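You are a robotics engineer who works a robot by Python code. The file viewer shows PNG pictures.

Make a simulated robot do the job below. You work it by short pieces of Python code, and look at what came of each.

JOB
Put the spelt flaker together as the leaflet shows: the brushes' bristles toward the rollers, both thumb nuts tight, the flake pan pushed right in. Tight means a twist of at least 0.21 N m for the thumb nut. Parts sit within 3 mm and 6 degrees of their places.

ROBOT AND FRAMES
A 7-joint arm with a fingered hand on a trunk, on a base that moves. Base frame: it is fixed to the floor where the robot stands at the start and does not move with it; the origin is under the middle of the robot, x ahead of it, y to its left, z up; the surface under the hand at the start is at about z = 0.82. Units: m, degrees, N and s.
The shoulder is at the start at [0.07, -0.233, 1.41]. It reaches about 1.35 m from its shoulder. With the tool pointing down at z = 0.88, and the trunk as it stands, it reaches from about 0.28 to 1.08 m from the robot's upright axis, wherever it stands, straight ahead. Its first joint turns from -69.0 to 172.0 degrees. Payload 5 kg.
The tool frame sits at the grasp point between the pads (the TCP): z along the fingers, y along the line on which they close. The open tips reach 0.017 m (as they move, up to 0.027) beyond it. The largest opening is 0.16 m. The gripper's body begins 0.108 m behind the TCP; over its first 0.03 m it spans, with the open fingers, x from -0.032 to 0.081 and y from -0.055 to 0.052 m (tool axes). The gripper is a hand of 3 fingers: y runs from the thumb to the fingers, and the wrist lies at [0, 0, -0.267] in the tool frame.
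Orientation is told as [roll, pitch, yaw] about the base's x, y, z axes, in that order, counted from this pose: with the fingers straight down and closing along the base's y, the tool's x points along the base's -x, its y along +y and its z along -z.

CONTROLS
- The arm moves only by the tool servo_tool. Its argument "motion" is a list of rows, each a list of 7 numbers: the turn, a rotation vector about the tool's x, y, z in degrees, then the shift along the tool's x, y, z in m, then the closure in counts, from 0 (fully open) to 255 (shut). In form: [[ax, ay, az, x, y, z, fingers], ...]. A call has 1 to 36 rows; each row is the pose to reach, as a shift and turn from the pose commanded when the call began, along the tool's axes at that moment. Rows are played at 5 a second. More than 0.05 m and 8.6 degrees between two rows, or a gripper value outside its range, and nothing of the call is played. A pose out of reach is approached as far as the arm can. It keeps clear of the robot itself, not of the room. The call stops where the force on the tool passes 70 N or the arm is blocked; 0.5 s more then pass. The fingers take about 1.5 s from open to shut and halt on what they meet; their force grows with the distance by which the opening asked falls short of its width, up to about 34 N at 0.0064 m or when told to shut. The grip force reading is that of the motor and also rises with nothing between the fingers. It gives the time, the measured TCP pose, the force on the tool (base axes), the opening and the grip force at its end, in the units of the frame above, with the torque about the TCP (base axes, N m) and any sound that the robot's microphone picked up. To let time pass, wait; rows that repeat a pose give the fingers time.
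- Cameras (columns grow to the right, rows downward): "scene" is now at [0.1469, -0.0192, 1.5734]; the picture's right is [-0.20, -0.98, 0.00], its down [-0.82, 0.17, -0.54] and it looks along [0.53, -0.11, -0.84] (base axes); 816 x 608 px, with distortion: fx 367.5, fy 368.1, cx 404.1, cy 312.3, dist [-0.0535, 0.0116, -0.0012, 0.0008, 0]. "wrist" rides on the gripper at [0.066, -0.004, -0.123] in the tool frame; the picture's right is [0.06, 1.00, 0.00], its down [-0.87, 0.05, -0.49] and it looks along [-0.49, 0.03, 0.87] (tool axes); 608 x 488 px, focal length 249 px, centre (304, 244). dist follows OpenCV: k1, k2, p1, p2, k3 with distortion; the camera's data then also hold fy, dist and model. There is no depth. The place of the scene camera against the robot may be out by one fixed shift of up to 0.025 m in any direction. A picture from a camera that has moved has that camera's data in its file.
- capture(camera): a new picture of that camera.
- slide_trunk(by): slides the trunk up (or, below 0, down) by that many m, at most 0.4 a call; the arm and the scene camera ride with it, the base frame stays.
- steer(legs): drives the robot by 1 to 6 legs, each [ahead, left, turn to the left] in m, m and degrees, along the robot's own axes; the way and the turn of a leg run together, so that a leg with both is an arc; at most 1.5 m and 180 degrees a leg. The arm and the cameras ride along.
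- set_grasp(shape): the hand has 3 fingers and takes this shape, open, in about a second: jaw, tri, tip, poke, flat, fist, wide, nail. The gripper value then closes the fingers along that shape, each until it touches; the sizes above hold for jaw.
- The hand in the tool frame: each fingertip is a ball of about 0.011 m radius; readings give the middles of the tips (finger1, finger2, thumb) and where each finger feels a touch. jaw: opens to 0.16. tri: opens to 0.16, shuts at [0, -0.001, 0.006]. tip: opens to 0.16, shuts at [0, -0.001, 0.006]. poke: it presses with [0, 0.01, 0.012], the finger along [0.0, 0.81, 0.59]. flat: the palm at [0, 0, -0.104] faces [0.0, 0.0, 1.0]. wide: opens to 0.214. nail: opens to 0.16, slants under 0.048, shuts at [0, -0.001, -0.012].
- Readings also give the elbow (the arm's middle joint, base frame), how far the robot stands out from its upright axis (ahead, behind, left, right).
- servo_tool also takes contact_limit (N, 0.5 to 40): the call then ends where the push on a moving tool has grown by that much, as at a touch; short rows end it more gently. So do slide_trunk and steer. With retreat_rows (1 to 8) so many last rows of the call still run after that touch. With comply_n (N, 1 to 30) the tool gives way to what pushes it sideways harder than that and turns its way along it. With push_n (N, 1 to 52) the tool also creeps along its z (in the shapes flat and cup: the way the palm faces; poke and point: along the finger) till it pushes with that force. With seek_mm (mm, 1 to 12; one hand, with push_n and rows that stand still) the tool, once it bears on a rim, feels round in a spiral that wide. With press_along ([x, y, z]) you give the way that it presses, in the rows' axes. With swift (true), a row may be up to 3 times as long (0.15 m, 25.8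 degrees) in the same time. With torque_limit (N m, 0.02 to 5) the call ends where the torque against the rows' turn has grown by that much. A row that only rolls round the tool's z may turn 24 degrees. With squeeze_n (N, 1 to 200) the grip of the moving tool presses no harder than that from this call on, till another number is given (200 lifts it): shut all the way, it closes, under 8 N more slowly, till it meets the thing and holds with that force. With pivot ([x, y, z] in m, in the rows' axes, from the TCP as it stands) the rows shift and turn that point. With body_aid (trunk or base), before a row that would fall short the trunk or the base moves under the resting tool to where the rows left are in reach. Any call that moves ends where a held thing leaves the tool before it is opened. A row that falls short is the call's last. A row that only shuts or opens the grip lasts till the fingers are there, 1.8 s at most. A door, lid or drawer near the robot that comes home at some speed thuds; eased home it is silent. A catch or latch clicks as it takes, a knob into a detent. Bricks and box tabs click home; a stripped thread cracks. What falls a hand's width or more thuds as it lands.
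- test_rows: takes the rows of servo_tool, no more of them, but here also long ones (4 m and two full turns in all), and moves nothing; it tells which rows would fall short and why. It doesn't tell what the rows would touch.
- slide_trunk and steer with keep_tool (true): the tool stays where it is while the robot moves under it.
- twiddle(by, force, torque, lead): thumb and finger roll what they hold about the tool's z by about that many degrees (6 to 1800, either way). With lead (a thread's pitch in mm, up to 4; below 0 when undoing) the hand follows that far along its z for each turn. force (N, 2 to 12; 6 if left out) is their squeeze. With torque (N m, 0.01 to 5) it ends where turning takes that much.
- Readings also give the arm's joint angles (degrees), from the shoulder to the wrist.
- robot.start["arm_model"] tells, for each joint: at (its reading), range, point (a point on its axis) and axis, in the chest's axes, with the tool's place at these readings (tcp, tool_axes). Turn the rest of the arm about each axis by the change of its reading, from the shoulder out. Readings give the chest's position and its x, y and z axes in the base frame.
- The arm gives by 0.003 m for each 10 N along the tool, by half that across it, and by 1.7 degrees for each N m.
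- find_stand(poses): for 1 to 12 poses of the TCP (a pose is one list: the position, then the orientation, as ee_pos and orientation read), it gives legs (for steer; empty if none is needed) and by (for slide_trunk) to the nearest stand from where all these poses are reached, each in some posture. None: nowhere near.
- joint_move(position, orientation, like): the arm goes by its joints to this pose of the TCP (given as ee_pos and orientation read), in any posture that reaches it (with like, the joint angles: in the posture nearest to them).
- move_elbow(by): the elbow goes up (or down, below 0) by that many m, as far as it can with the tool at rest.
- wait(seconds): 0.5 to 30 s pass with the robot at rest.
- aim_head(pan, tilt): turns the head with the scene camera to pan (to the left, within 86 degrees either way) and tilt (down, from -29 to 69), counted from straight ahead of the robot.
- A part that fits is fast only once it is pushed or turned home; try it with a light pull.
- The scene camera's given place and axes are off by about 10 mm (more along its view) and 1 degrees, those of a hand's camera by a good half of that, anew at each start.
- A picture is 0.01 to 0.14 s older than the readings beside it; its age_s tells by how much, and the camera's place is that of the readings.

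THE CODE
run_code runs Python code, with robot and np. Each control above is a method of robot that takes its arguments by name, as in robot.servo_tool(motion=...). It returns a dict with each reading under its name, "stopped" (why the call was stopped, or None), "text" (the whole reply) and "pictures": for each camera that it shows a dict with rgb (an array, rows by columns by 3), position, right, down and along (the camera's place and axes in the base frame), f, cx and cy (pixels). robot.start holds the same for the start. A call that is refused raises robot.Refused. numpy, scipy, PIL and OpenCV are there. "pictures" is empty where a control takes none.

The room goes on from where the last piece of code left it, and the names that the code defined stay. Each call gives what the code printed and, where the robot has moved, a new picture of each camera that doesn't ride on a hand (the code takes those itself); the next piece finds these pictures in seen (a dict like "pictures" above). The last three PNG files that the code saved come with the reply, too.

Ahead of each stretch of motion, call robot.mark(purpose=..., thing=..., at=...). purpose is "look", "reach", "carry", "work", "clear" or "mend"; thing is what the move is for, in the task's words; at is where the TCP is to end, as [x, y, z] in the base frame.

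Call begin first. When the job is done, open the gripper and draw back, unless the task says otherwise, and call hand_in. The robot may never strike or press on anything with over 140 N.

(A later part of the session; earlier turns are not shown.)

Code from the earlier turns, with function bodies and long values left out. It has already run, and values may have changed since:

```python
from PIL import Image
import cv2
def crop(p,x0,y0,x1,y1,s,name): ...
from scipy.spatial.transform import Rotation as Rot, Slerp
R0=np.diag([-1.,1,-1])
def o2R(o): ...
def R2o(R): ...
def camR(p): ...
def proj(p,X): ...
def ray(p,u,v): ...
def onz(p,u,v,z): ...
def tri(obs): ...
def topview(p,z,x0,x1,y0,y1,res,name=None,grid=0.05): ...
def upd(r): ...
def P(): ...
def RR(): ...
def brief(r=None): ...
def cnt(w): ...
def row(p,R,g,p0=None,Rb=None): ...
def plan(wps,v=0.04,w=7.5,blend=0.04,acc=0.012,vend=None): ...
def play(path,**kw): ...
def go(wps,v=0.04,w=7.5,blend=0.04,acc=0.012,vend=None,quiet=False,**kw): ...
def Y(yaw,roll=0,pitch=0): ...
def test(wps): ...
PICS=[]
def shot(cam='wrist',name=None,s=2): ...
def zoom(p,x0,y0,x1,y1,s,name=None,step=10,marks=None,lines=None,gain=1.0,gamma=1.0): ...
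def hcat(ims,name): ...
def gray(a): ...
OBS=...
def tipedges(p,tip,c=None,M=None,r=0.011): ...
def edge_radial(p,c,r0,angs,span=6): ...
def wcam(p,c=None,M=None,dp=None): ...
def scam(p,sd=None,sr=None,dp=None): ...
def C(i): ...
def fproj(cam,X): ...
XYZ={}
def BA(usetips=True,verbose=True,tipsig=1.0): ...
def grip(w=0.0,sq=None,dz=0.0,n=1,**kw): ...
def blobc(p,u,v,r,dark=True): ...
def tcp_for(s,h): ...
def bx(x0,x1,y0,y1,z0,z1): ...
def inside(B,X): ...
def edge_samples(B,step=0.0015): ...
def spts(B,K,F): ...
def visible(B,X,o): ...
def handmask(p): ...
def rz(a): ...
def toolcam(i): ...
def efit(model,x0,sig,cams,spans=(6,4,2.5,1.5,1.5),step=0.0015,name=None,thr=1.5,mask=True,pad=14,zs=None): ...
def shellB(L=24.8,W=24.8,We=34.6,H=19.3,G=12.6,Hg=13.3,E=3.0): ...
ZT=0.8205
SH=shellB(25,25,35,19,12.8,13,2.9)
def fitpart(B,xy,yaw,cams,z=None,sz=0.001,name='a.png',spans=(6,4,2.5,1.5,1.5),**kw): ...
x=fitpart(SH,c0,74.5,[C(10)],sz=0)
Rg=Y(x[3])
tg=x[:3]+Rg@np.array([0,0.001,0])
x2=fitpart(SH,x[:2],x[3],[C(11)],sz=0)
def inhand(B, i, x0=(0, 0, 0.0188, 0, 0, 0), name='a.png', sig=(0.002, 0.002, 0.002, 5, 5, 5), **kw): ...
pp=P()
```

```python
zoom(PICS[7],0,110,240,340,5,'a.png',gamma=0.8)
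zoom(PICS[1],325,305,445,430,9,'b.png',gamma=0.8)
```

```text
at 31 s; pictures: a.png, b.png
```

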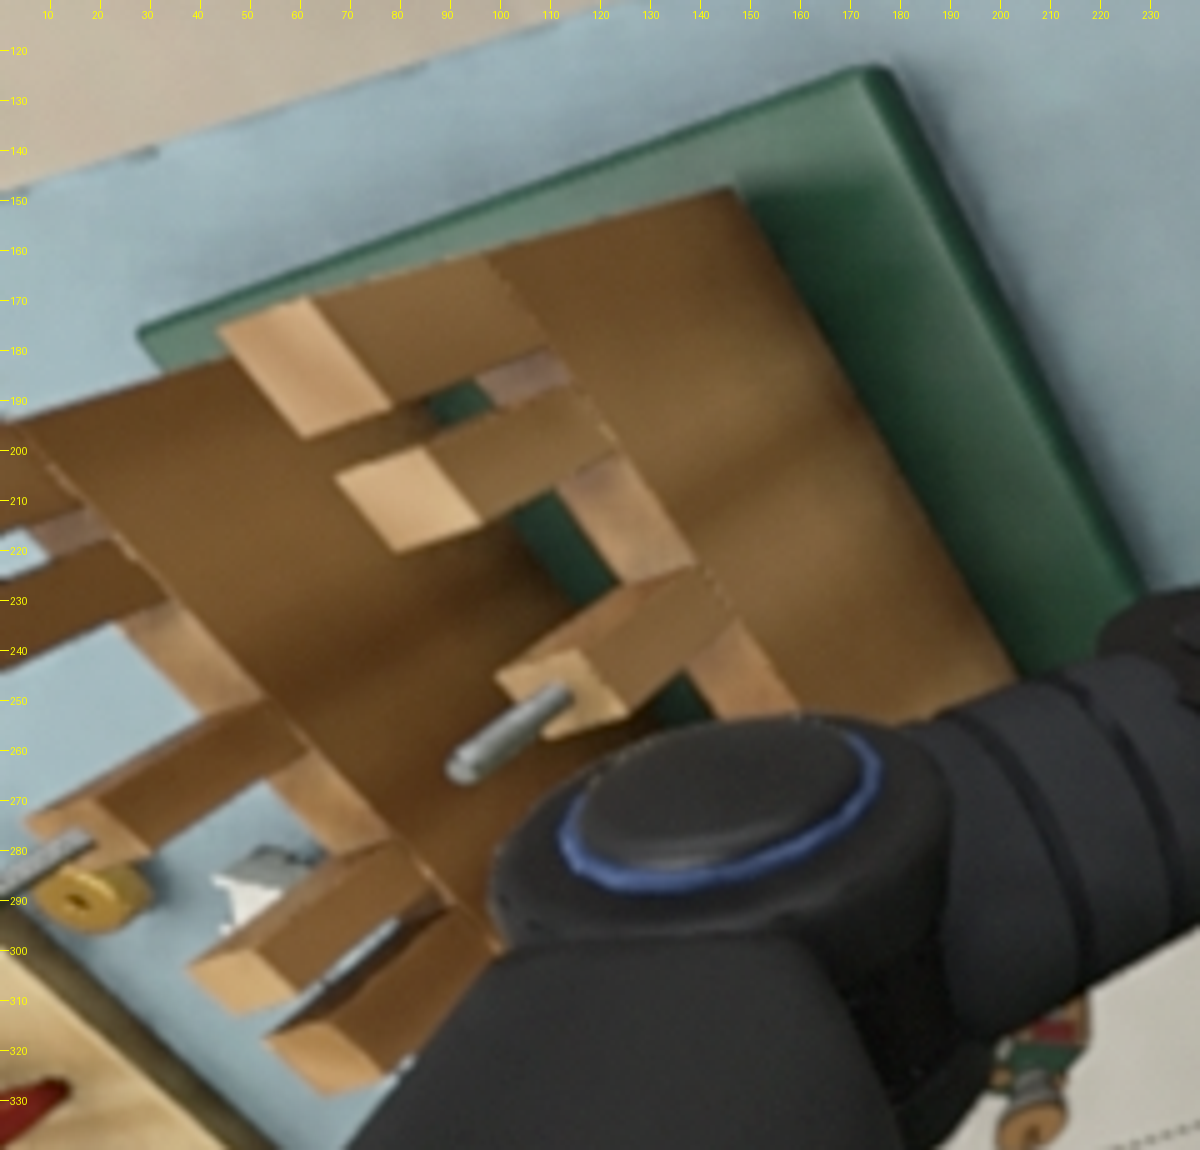

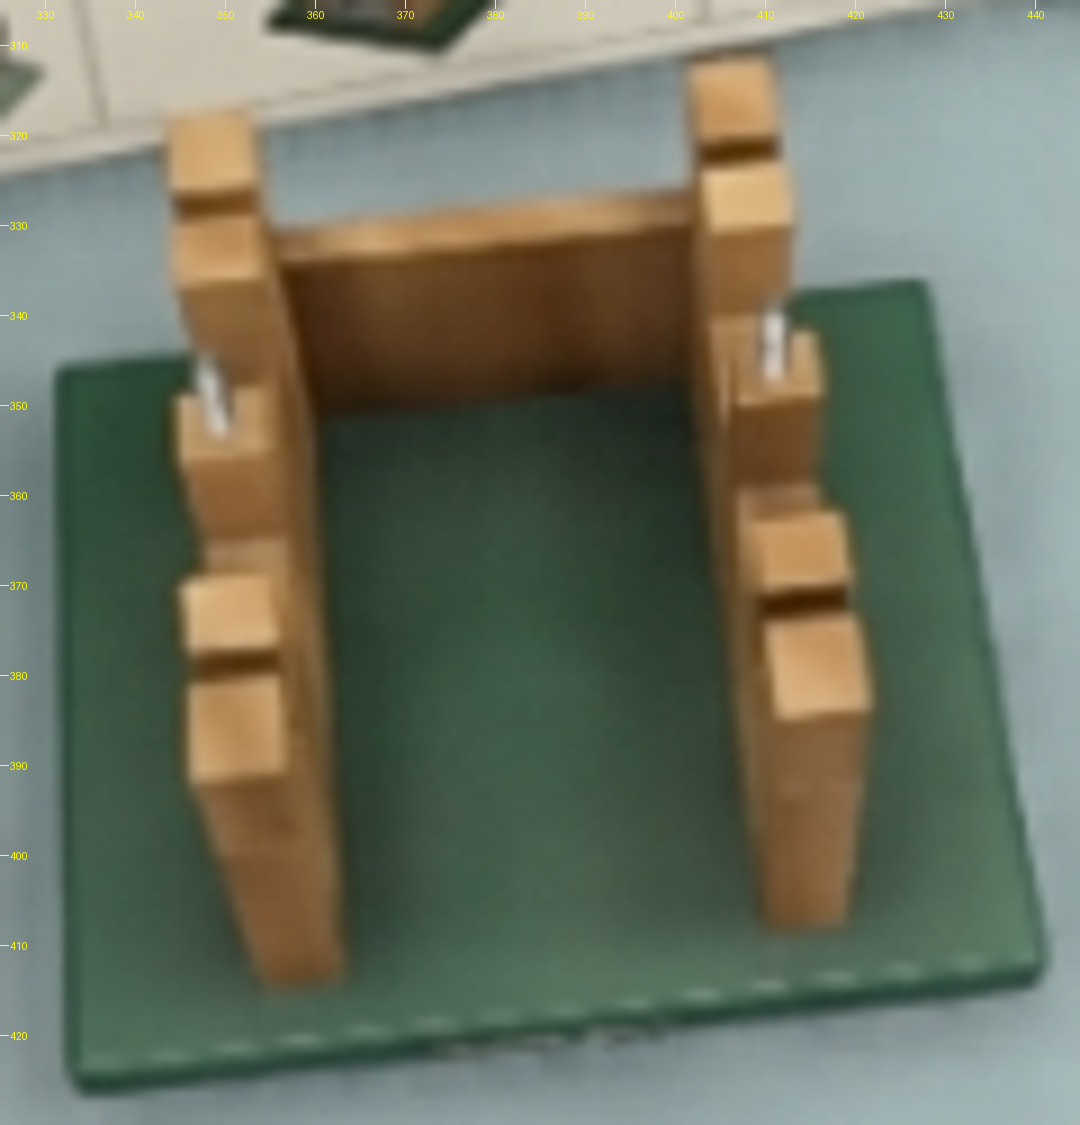

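```python
def add(i,d):
    for k,(u,v) in d.items(): OBS.setdefault(k,[]); OBS[k]=[o for o in OBS[k] if o[0]!=i]+[(i,u,v)]
add(0,dict(L1fi=(20.0,27.9),L1fo=(38.9,31.0),L1bo=(45.7,54.3),L1bi=(26.9,51.9),L2fi=(29.7,59.6),L2fo=(47.9,61.9),L2bo=(53.1,78.6),L2bi=(35.0,76.4),L3fi=(43.6,102.4),L3fo=(60,104.7),L3bo=(64.7,120.4),L3bi=(48.3,117.6),L5bo=(81.4,176.1),S1f=(80.4,81.4),S1b=(86.7,106),Lbase=(117.4,54.3)))
add(7,dict(L1fi=(43.2,175.6),L1fo=(61,169.4),L1bo=(78.4,191.6),L1bi=(61,197.6),L2fi=(66.8,205.4),L2fo=(84.6,199.2),L2bo=(96.4,214.4),L2bi=(79.2,220.4),L3fi=(98.8,245.2),L3fo=(115.6,239.6),L3bo=(125.6,252.6),L3bi=(109.2,258),S1f=(124,200.4),S1b=(139.2,223),Lbase=(146.6,147.2),R3fo=(4.8,274.6),R3fi=(19,269.4),R4fo=(37.2,303.6),R4fi=(50,299.4),R5bi=(77.6,325),R5bo=(65.4,329),nutR=(15.6,290.4)))
add(1,dict(L1fo=(346.1,391.9),L1fi=(356.9,391.0),L1bo=(345.8,381),L1bi=(356.1,380.1),L2bo=(345.1,369.6),L2bi=(355.3,368.7),L3bo=(344.4,349.2),L5bo=(343.1,318),R5bi=(401.2,311.9),R5bo=(410.8,311.1),R4fi=(403.9,330.6),R4fo=(413.3,329.7),R3fi=(407,349.9),R3fo=(416.7,349),Lbase=(353.7,415.3),bB=(228,361.8),bA=(301.8,358),bC=(302.6,338.4),bD=(270.6,340),w1=(287.2,346.4),w2=(254,346),nutL=(247.2,405.8),leafBL=(300.2,328.2),nutR=(506.3,339.5)))
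BA()
```

```text
c [ 0.0658  0.0019 -0.118 ] +- [0.0006 0.0006 0.0009] rot [-0.086  -0.6332 -0.3219] +- [0.1526 0.205  0.1506] tip r 0.011 cost 42.2
scene [ 0.0155  0.0059 -0.0136] [-0.5989 -0.0742  0.6161]
bA [0.5614 0.1339 0.8261] [0.8 1.1 1.4] [np.float64(0.2), np.float64(0.2), np.float64(0.0), np.float64(0.4)]
bB [0.5817 0.2972 0.8253] [0.6 0.9 1.3] [np.float64(0.2), np.float64(0.4), np.float64(0.1), np.float64(0.2), np.float64(0.2)]
bC [0.6095 0.1294 0.8282] [0.8 1.2 1.5] [np.float64(0.2), np.float64(0.3), np.float64(0.3), np.float64(0.3), np.float64(0.2)]
bD [0.6204 0.2022 0.8266] [0.7 1.1 1.3] [np.float64(0.3), np.float64(0.3), np.float64(0.3), np.float64(0.1), np.float64(0.3)]
w1 [0.5886 0.1619 0.8369] [0.7 1.1 1.3] [np.float64(0.2), np.float64(0.1), np.float64(0.2), np.float64(0.1), np.float64(0.4)]
w2 [0.6095 0.2381 0.8283] [0.7 1.1 1.3] [np.float64(0.3), np.float64(0.5), np.float64(0.1), np.float64(0.2), np.float64(0.4)]
nutL [0.4659 0.2478 0.8376] [0.5 0.5 1.4] [np.float64(0.2), np.float64(0.3), np.float64(0.3), np.float64(0.3), np.float64(0.6)]
leafBL [0.6373 0.1339 0.8265] [1.  1.3 1.6] [np.float64(0.3), np.float64(0.5), np.float64(0.4), np.float64(0.4)]
s1tl [0.4948 0.3727 0.8351] [0.4 0.9 2.6] [np.float64(0.3), np.float64(0.3), np.float64(0.1)]
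s1tr [0.5149 0.389  0.8368] [0.8 0.6 2.6] [np.float64(0.0), np.float64(0.2), np.float64(0.2)]
s1bl [0.516  0.3453 0.8379] [0.6 1.  1.9] [np.float64(0.0), np.float64(0.1), np.float64(0.1)]
s1br [0.536  0.3612 0.8384] [0.8 0.8 2. ] [np.float64(0.1), np.float64(0.2), np.float64(0.2)]
f1 [0.3835 0.2873 0.8457] [0.5 1.2 3.6] [np.float64(0.3), np.float64(0.2)]
f2 [0.3932 0.3197 0.848 ] [0.5 1.2 2.5] [np.float64(0.1), np.float64(0.1)]
f3 [0.4115 0.3141 0.8483] [0.5 1.1 2.4] [np.float64(0.2), np.float64(0.2)]
f4 [0.4022 0.2809 0.8497] [0.5 0.9 2.9] [np.float64(0.1), np.float64(0.1)]
L1fi [0.4022 0.0161 0.9711] [1.1 1.6 2. ] [np.float64(0.1), np.float64(0.1), np.float64(0.0)]
L1fo [0.4037 0.0342 0.9718] [1.  1.5 2.1] [np.float64(0.4), np.float64(0.3), np.float64(0.1)]
L1bo [0.4228 0.0326 0.9718] [1.  1.5 2.1] [np.float64(0.3), np.float64(0.2), np.float64(0.4)]
L1bi [0.4216 0.0147 0.9717] [1.1 1.6 2. ] [np.float64(0.4), np.float64(0.3), np.float64(0.1)]
L2fi [0.4285 0.0153 0.973 ] [1.1 3.9 4.2] [np.float64(0.0), np.float64(0.0)]
L2fo [0.4296 0.0345 0.9742] [1.  4.3 4.9] [np.float64(0.2), np.float64(0.2)]
L2bo [0.4443 0.0314 0.9718] [1.  1.5 2. ] [np.float64(0.2), np.float64(0.2), np.float64(0.2)]
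L2bi [0.4432 0.0134 0.9721] [1.1 1.6 2. ] [np.float64(0.2), np.float64(0.1), np.float64(0.2)]
L3fi [0.468  0.0175 0.9787] [1.2 3.4 3.7] [np.float64(0.2), np.float64(0.2)]
L3fo [0.4694 0.0326 0.9759] [1.1 3.5 4. ] [np.float64(0.5), np.float64(0.5)]
L3bo [0.4852 0.0278 0.9718] [1.1 1.5 2. ] [np.float64(0.3), np.float64(0.2), np.float64(0.3)]
L3bi [0.4834 0.0129 0.9752] [1.2 3.3 3.6] [np.float64(0.1), np.float64(0.1)]
L5bo [0.551  0.0234 0.9725] [1.2 1.5 2.1] [np.float64(0.1), np.float64(0.1)]
S1f [0.4444 0.0399 0.9442] [1.  5.  6.5] [np.float64(0.0), np.float64(0.0)]
S1b [0.4705 0.0328 0.9378] [1.2 4.3 5.5] [np.float64(0.4), np.float64(0.4)]
Lbase [0.4049 0.0343 0.8468] [1.1 1.3 2.3] [np.float64(0.3), np.float64(0.4), np.float64(0.6)]
R3fo [ 0.4615 -0.1     0.9717] [1.5 2.2 2.1] [np.float64(0.2), np.float64(0.4)]
R3fi [ 0.4623 -0.0823  0.9714] [1.4 2.1 2.1] [np.float64(0.0), np.float64(0.0)]
R4fo [ 0.5015 -0.1022  0.9722] [1.6 2.2 2.1] [np.float64(0.1), np.float64(0.2)]
R4fi [ 0.5022 -0.0845  0.9726] [1.5 2.1 2.1] [np.float64(0.0), np.float64(0.0)]
R5bi [ 0.5425 -0.0873  0.9728] [1.6 2.1 2.1] [np.float64(0.3), np.float64(0.6)]
R5bo [ 0.5424 -0.106   0.972 ] [1.7 2.2 2.2] [np.float64(0.1), np.float64(0.1)]
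nutR [ 0.5119 -0.3221  0.8411] [2.6 3.6 3.1] [np.float64(0.1), np.float64(0.1)]
0 [-0.3  0.2  0.2] [ 0.11  0.14 -0.06]
1 [ 0.  0. -0.] [-0. -0.  0.]
2 [-0.  -0.2 -0. ] [-0.04  0.01 -0.12]
3 [-0.4 -0.2  0. ] [-0.04  0.03  0.07]
4 [ 0.7 -0.2  0.2] [-0.03 -0.03  0.06]
5 [ 0.   0.4 -0.2] [0.   0.01 0.  ]
7 [ 0.5  0.  -0.4] [-0.01 -0.1   0.03]
9 [-0.4 -0.1  0.1] [-0.01  0.02 -0.05]
at 31 s; pictures: none, as the robot has not moved
```

```python
FR={'c':np.array([0.473,-0.036,0.972]),'yaw':-4.3,'hy':0.0557}
def F(x,y,z=0): return FR['c']+rz(FR['yaw'])@np.array([x,y,z])
tg=F(0.0205,FR['hy'],0.055); print(tg)
pp=P()
go([([0.46,0.24,1.0],Y(45),None),([0.485,0.10,1.05],Y(5),None),(tg,Y(FR['yaw']),None)],v=0.035,w=7.5,acc=0.008,blend=0.08)
p=shot('wrist','a.png')
h=inhand(SH,14,pad=30,name='b.png')
```

```text
[0.4976 0.018  1.027 ]
{'time_s': 34.9, 'ee_pos': [0.4976, 0.0177, 1.0253], 'orientation': [-0.2, -0.3, -4.1], 'ft_force': [0.8, 0.4, -1.7], 'moment': [0.0, 0.0, 0.03], 'opening': 0.0215, 'grip_force': 10.3, 'stopped': None}
    fingertips: [[0.0146, 0.0213, 0.006], [-0.0153, 0.022, 0.0063], [0.0005, -0.0216, 0.0042]]
    touch: [[0.0155, 0.0123, 0.0058], [-0.0149, 0.0119, 0.0064], [0.0004, -0.0132, 0.0048]]
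    joint angles: [104.1, 16.8, -109.3, 131.4, -70.4, 0.0, 116.5]
    joints allow a turn about the tool's z of: [50.0, -290.0]
pic 14
fit [-0.0001 -0.0011  0.019   0.5856  0.1977  0.7581] n [(192, 206)] med 0.24
at 35 s; pictures: scene, a.png, b.png
```

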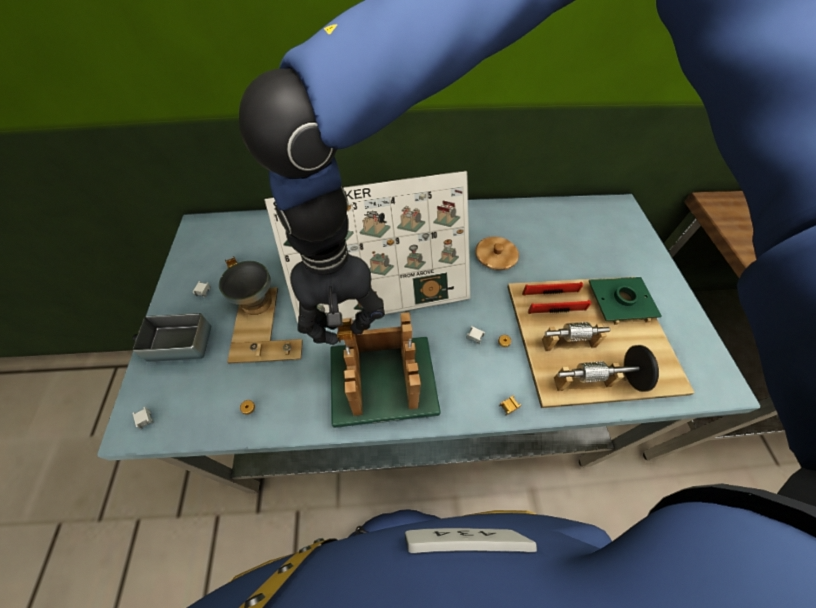

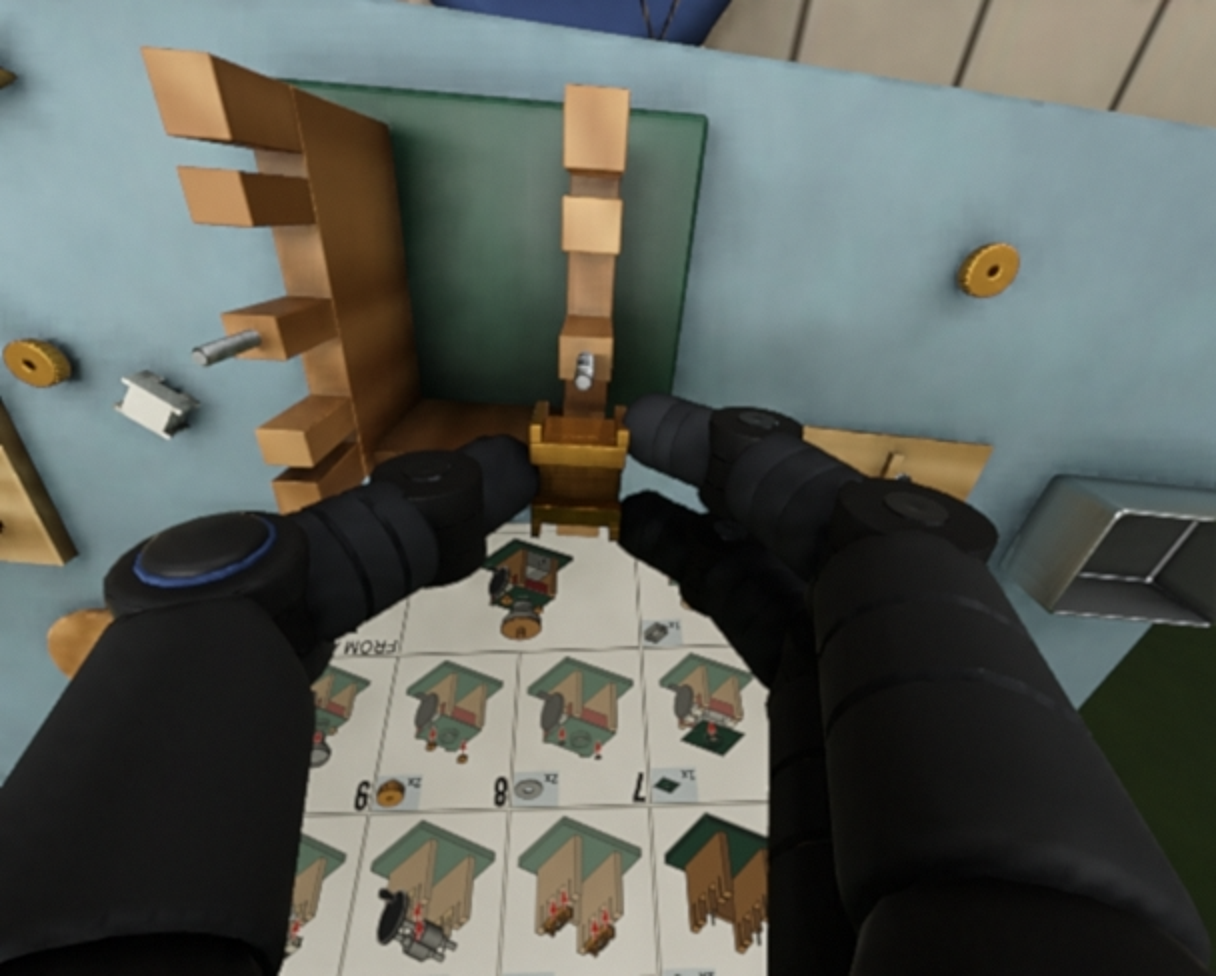

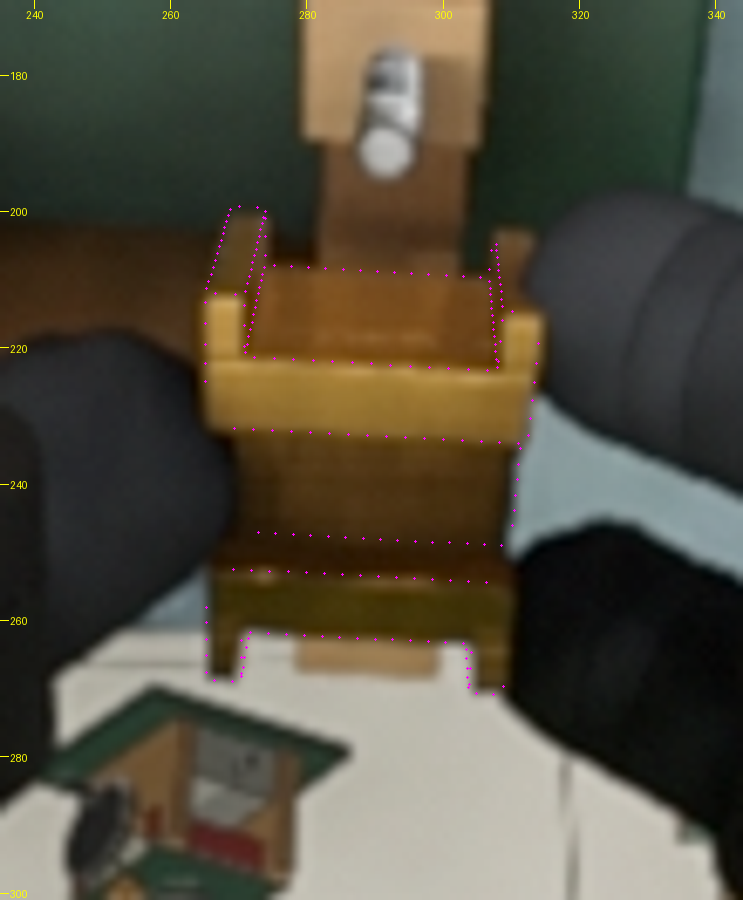

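```python
im=Image.fromarray(PICS[14]['rgb']).crop((135,260,395,488)).rotate(180).resize((1300,1140),Image.BICUBIC); im.save('a.png')
zoom(PICS[14],60,10,330,260,5,'b.png',gamma=0.8)
```

```text
at 35 s; pictures: a.png, b.png
```

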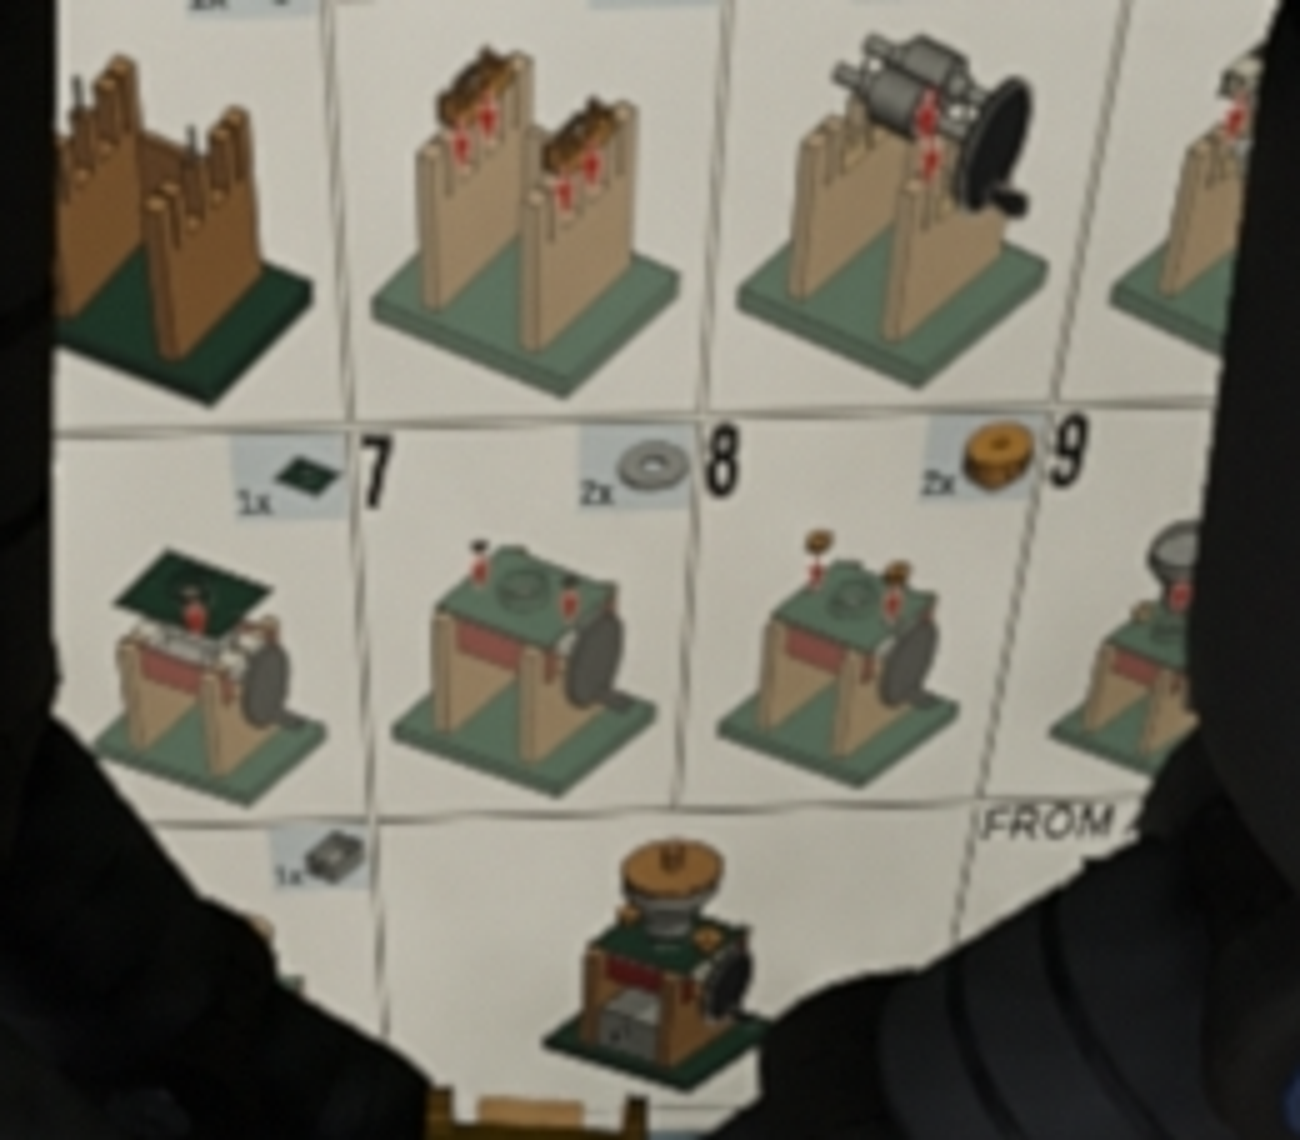

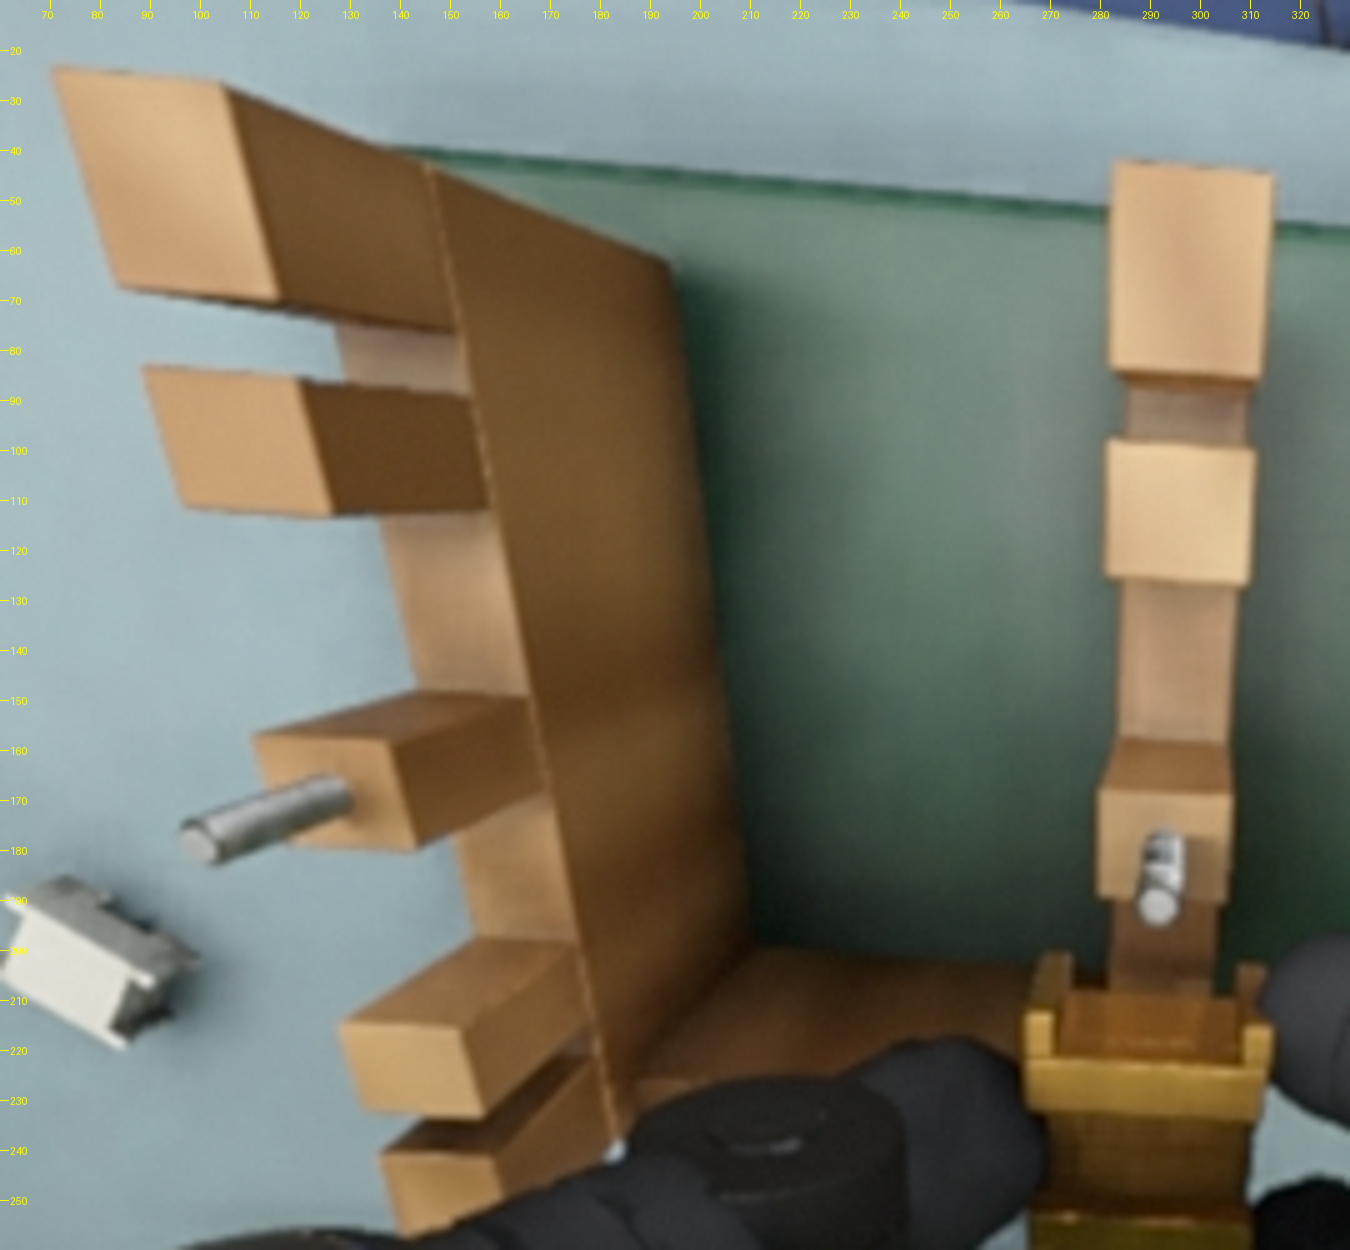

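```python
add(14,dict(L1fi=(282.8,42.0),L1fo=(315.2,44.8),L1bo=(312.4,86),L1bi=(281.8,84),L2fi=(281.4,97.6),L2fo=(311.4,100),L2bo=(309.8,127.2),L2bi=(280.8,125.2),L3fi=(279.6,167.6),L3fo=(306.8,168.8),L3bo=(305.6,190.4),L3bi=(279.4,189.4),R1fo=(70,23.2),R1fi=(105,26.6),R3fo=(110.4,156.6),R3fi=(137.6,158),R4fo=(127.6,214.2),R4fi=(152,215.2),nutL=blobc(PICS[14],496.5,135.5,6),nutR=blobc(PICS[14],14.5,181.3,6),studL=(291.4,191.4),studR=(99.8,179)))
add(1,dict(R1fi=(411.1,384.9),R1fo=(422,383.9)));add(7,dict(studL=(92.4,264)));add(0,dict(studL=(33,112.4)))
BA(verbose=False)
for k in XYZ:
    if k[0] in 'LRs' and k[:2]!='s1': print(k,XYZ[k],(rz(-FR['yaw'])@(XYZ[k]-FR['c'])*1000).round(1))
print([(i,(PICS[i]['dp'][:3]*1000).round(1),np.degrees(PICS[i]['dp'][3:]).round(2)) for i in(0,7,14)])
def frameB(hy=55.7,T=18,a=7.5,b=33.5,c=48,d=55,e=74,D=40,H=128):
    B=[]
    for s in(-1,1):
        y0,y1=s*(hy-T/2),s*(hy+T/2)
        B+=[bx(-e,e,y0,y1,-H,-D),bx(-a,a,y0,y1,-D,0)]
        for q in(-1,1): B+=[bx(q*b,q*c,y0,y1,-D,0),bx(q*d,q*e,y0,y1,-D,0)]
    return np.array(B)
xf=efit(lambda x:(frameB(*x[4:]),x[:3],rz(x[3])),[*FR['c'],FR['yaw'],55.7,18,7.5,33.5,48,55,74,39,128],[.002,.002,.002,1,1,.5,.5,.5,.5,.5,.5,3,4],[C(7),C(14)],name='a.png',spans=(3,2,1.5,1.5),step=0.003)
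```

```text
c [ 0.0657  0.0018 -0.118 ] +- [0.0006 0.0004 0.0008] rot [-0.0959 -0.6931 -0.3038] +- [0.141  0.1216 0.0918] tip r 0.011 cost 50.7
scene [ 0.0143  0.0023 -0.0119] [-0.5641  0.1067  0.5528]
sh1 [0.5142 0.3681 0.841 ] [  10.8  406.1 -131. ]
L1fi [0.4023 0.0152 0.9702] [-74.3  45.7  -1.8]
L1fo [0.4037 0.033  0.9705] [-74.2  63.6  -1.5]
L1bo [0.4229 0.0316 0.9706] [-55.   63.6  -1.4]
L1bi [0.4217 0.0137 0.9706] [-54.8  45.7  -1.4]
L2fi [0.4286 0.0131 0.9707] [-48.   45.7  -1.3]
L2fo [0.4299 0.031  0.9705] [-48.1  63.6  -1.5]
L2bo [0.4447 0.0301 0.9705] [-33.2  63.8  -1.5]
L2bi [0.4435 0.012  0.9707] [-33.1  45.6  -1.3]
L3fi [0.4693 0.0098 0.9709] [-7.1 45.4 -1.1]
L3fo [0.4703 0.0282 0.9711] [-7.5 63.8 -0.9]
L3bo [0.4855 0.0272 0.971 ] [ 7.7 63.9 -1. ]
L3bi [0.4843 0.0088 0.9711] [ 8.  45.5 -0.9]
L5bo [0.5517 0.0223 0.9713] [74.1 64.1 -0.7]
Lbase [0.4049 0.0335 0.8454] [ -73.1   64.2 -126.6]
R3fo [ 0.4614 -0.1016  0.9702] [ -6.7 -66.3  -1.8]
R3fi [ 0.4624 -0.0841  0.9699] [ -6.9 -48.8  -2.1]
R4fo [ 0.502  -0.1044  0.9706] [ 34.  -66.   -1.4]
R4fi [ 0.5027 -0.0864  0.9711] [ 33.4 -48.   -0.9]
R5bi [ 0.5432 -0.089   0.9714] [ 74.  -47.5  -0.6]
R5bo [ 0.5431 -0.1077  0.9706] [ 75.3 -66.3  -1.4]
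R1fo [ 0.3938 -0.0965  0.97  ] [-74.4 -66.3  -2. ]
R1fi [ 0.3955 -0.078   0.9711] [-74.1 -47.7  -0.9]
studL [0.4776 0.0183 0.997 ] [ 0.5 54.5 25. ]
[(0, array([-0.2,  0.2,  0.3]), array([ 0.07,  0.13, -0.04])), (7, array([ 0.6, -0.1, -0.5]), array([-0.  , -0.08, -0.01])), (14, array([-0.1,  0.2,  0.1]), array([ 0.03, -0.04,  0.04]))]
fit [  0.4735  -0.0373   0.9708  -4.3381  55.8486  17.8845   7.2713  33.7589
  48.3415  55.6375  74.1273  40.0473 126.9523] n [(599, 691), (563, 636)] med 0.27
at 35 s; pictures: a.png
```

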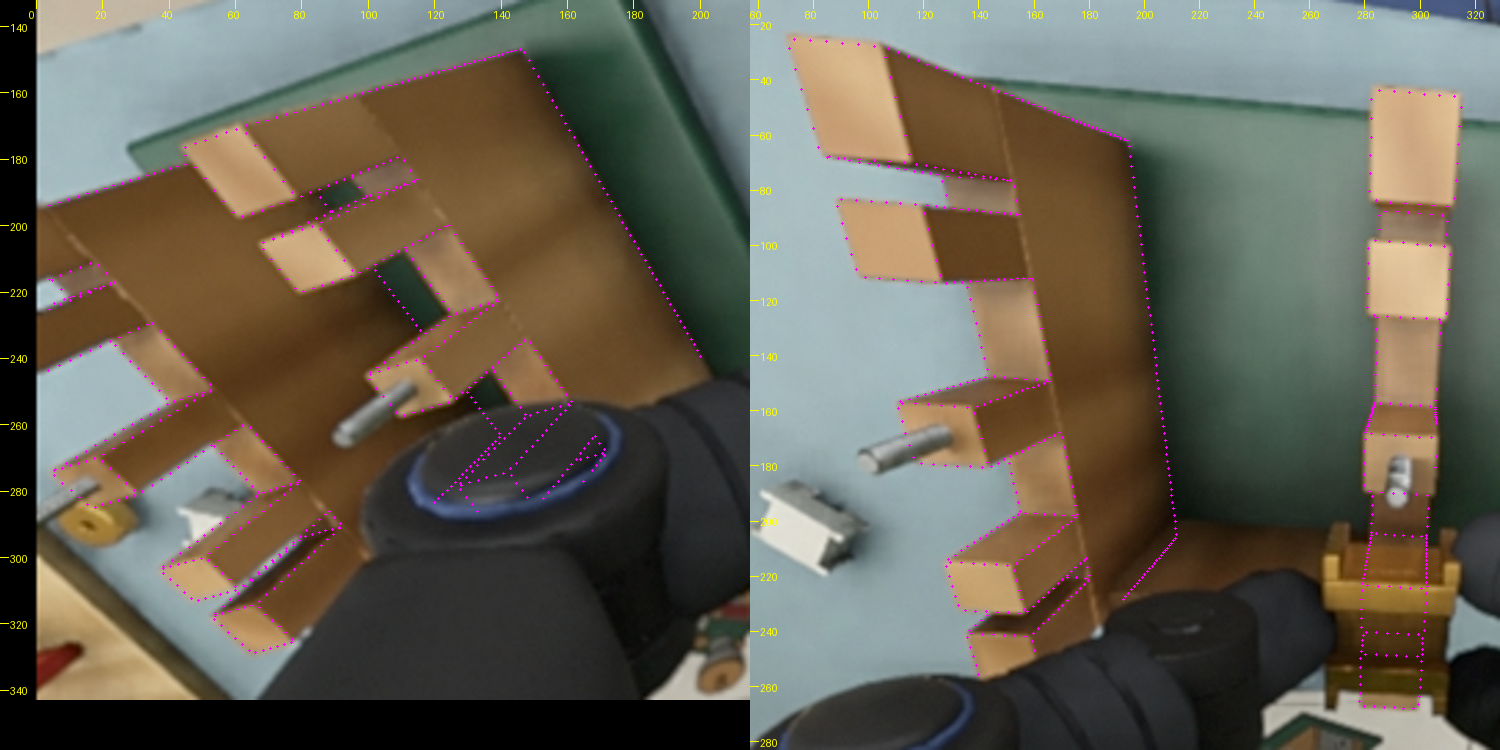

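```python
FR.update(c=np.array([0.4735,-0.0373,0.9708]),yaw=-4.34,hy=0.0559)
FB=frameB(55.9,18,7.4,33.6,48.2,55.3,74.1,40,127)
_hm=handmask
def handmask(p):
    m=_hm(p)
    return m|p['mask'] if 'mask' in p else m
def corners(B): return np.array([[b[i,0],b[j,1],b[k,2]] for b in B for i in(0,1) for j in(0,1) for k in(0,1)])
def hmat(h): return Rot.from_rotvec(h[3:6],degrees=True).as_matrix()@R0
def heldmask(i,B,h):
    uv=proj(toolcam(i),corners(B)@hmat(h).T+h[:3]); m=np.zeros((488,608),np.uint8)
    cv2.fillConvexPoly(m,cv2.convexHull(uv.astype(np.int32)),1); return cv2.dilate(m,np.ones((5,5),np.uint8))>0
def framefit(i,B=None,h=None,name='b.png',model=None,spans=(3,2,1.5,1.2),mask=None):
    c=C(i)
    if B is not None: c['mask']=heldmask(i,B,h)
    if mask is not None: c['mask']=mask|c.get('mask',False)
    M=FB if model is None else model
    x=efit(lambda x:(M,x[:3],rz(x[3])),[*FR['c'],FR['yaw']],[.002,.002,.0004,0.5],[c],name=name,spans=spans,step=0.003)
    return x
def tcp_over(xf,lx,ly,lz,h,flip=False):
    """TCP pose that puts the held part's origin at frame-local (lx,ly,lz), square to the frame; tool kept upright"""
    Rt=Y(xf[3]+(180 if flip else 0))@Rot.from_rotvec([0,0,-h[5]],degrees=True).as_matrix()
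    return xf[:3]+rz(xf[3])@np.array([lx,ly,lz])-Rt@h[:3],Rt
h=np.array([-0.0003,-0.001,0.019,0.5,0,0.76])
x0=np.r_[FR['c'],FR['yaw']]
tg,Rt=tcp_over(x0,0.0205,FR['hy'],0.005,h); print(tg,R2o(Rt))
go([(tg,Rt,None)],v=0.012,acc=0.005)
p=shot('wrist')
h=inhand(SH,15,pad=30,name='a.png'); xf=framefit(15,SH,h)
tg,Rt=tcp_over(xf,0.0205,FR['hy'],0.005,h); print(tg-P(),R2o(Rt))
```

```text
[0.4979 0.0179 0.9948] [ 0.    0.   -3.58]
{'time_s': 36.7, 'ee_pos': [0.4966, 0.0174, 0.9942], 'orientation': [0.5, -0.1, -3.6], 'ft_force': [-0.1, 0.2, -0.2], 'moment': [0.0, -0.02, 0.02], 'opening': 0.0215, 'grip_force': 9.9, 'stopped': None}
    fingertips: [[0.0146, 0.0213, 0.006], [-0.0153, 0.022, 0.0063], [0.0005, -0.0216, 0.0042]]
    touch: [[0.0153, 0.0128, 0.006], [-0.0142, 0.0117, 0.0054], [-0.0002, -0.0122, 0.0046]]
    joint angles: [101.3, 17.0, -110.8, 130.4, -69.5, -3.3, 114.6]
    joints allow a turn about the tool's z of: [60.0, -290.0]
pic 15
fit [-0.0002 -0.001   0.0191  0.2837 -0.0541  0.2256] n [(182, 205)] med 0.26
fit [ 0.4725 -0.0379  0.9696 -4.3394] n [(440, 531)] med 0.29
[ 0.0004 -0.0001 -0.0005] [ 0.      0.     -4.1139]
at 37 s; pictures: scene, a.png, b.png
```

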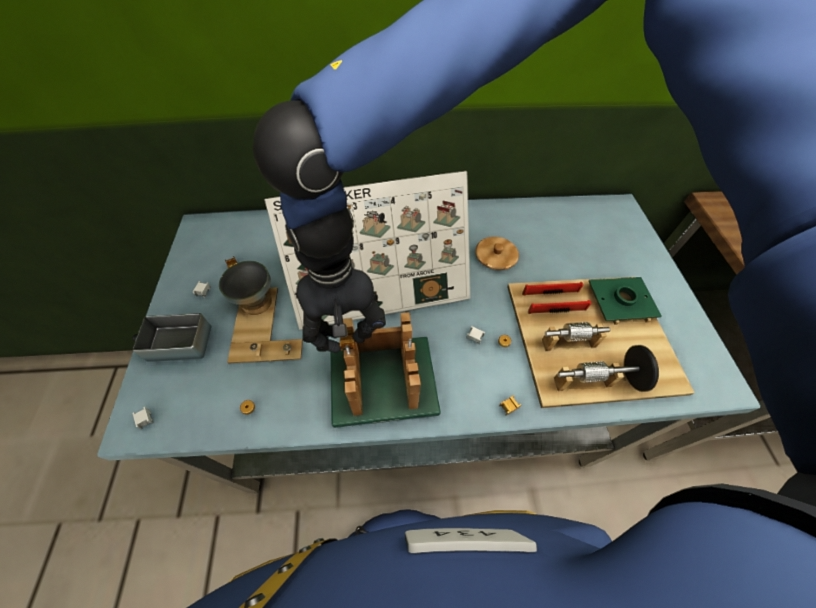

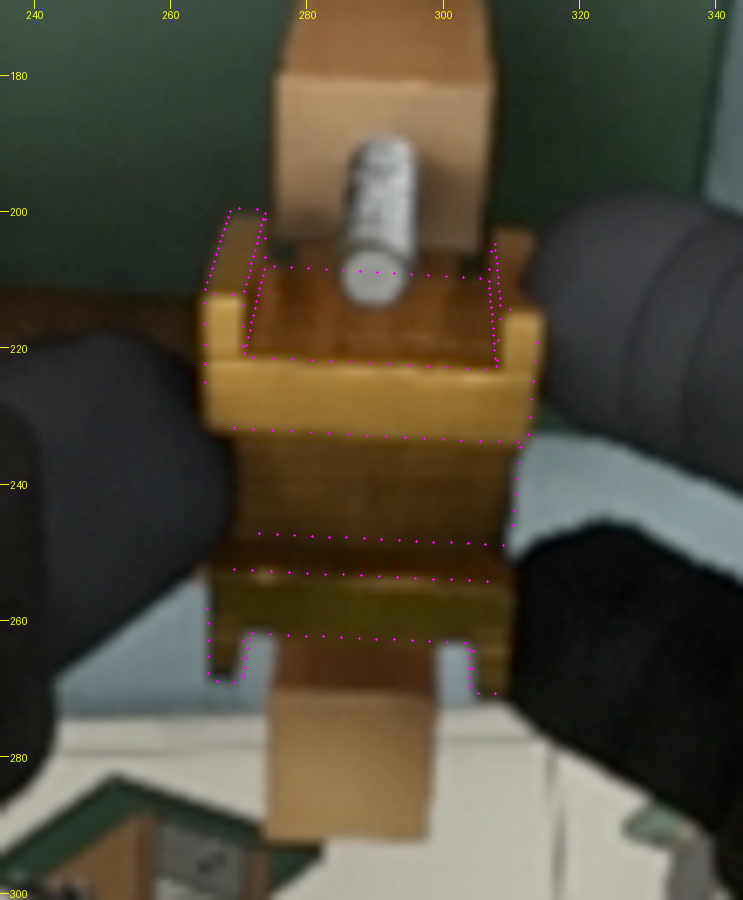

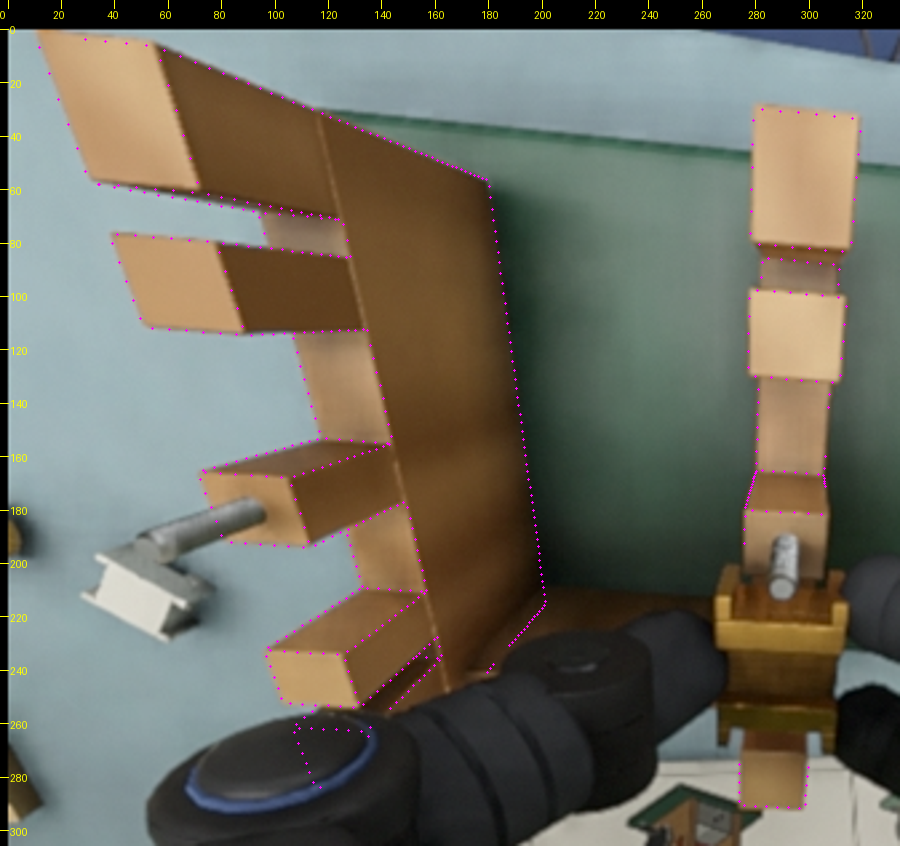

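```python
Rt=Y(-3.9)
go([(tg-[0,0,0.002],Rt,None),(tg-[0,0,0.048],Rt,None)],v=0.004,acc=0.0015,blend=0.002,contact_limit=3.5)
```

```text
{'time_s': 40.1, 'ee_pos': [0.4977, 0.0186, 0.9482], 'orientation': [0.0, 0.1, -4.2], 'ft_force': [-1.3, -0.1, 1.2], 'moment': [-0.01, 0.03, 0.01], 'opening': 0.0217, 'grip_force': 10.1, 'stopped': "stopped in row 14: the force on the tool changed by as much as was asked; the commanded pose now lies on the row's line, as far along as the tool got"}
    fingertips: [[0.0146, 0.0213, 0.006], [-0.0144, 0.0197, 0.0054], [0.0003, -0.0226, 0.0056]]
    touch: [[0.0141, 0.0124, 0.0062], [-0.0143, 0.012, 0.0059], [-0.0002, -0.0129, 0.0048]]
    joint angles: [97.9, 15.9, -113.5, 128.2, -68.5, -7.0, 113.6]
    joints allow a turn about the tool's z of: [60.0, -290.0]
    stopped in row 14: the force on the tool changed by as much as was asked; the commanded pose now lies on the row's line, as far along as the tool got
at 40 s; pictures: scene
```

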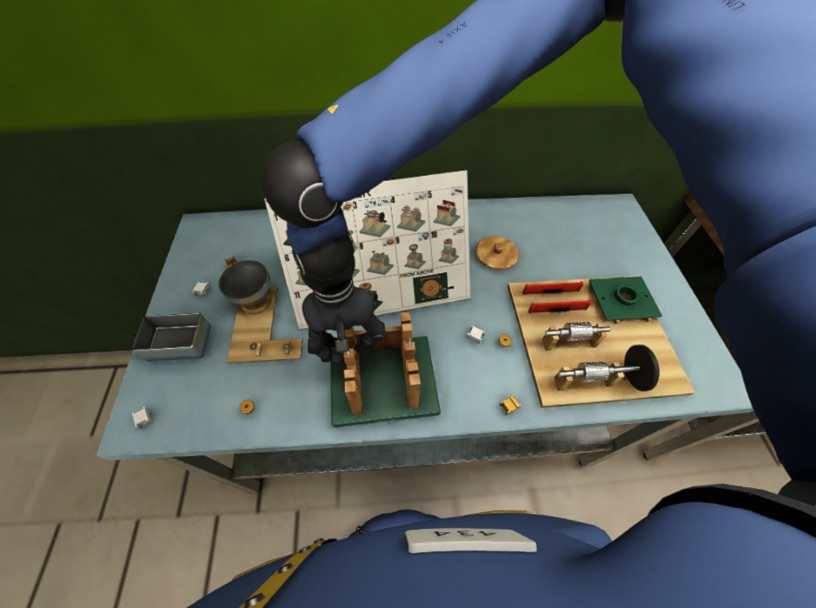

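```python
c0=onz(C(1),511.5,403.5,ZT+0.017); print(c0)
xs2=fitpart(SH,c0,-73,[C(1)],sz=0,spans=(2,1.5,1.2),step=0.002)
pp=P()
test([(pp+[0,0,0.09],RR()),([0.42,-0.2,1.04],Y(-40)),([xs2[0],xs2[1],0.90],Y(xs2[3])),([xs2[0],xs2[1],0.84],Y(xs2[3]))])
```

```text
[ 0.3684 -0.2845  0.8375]
fit [  0.3679  -0.285    0.8205 -71.5634] n [(178, 214)] med 0.26
would fall short: row 2, 3, 4 (row 2: joint 4 at its end (1 is at the shoulder); short by 0.089 m and 13.0 degrees; another posture of the arm reaches the last pose; with body_aid the robot looks for a place from which the rows are in reach)
fingertips at the last pose, as now bent (base frame): [[0.383, -0.265, 0.836], [0.391, -0.294, 0.836], [0.347, -0.293, 0.837]]
at 40 s; pictures: scene, a.png
```

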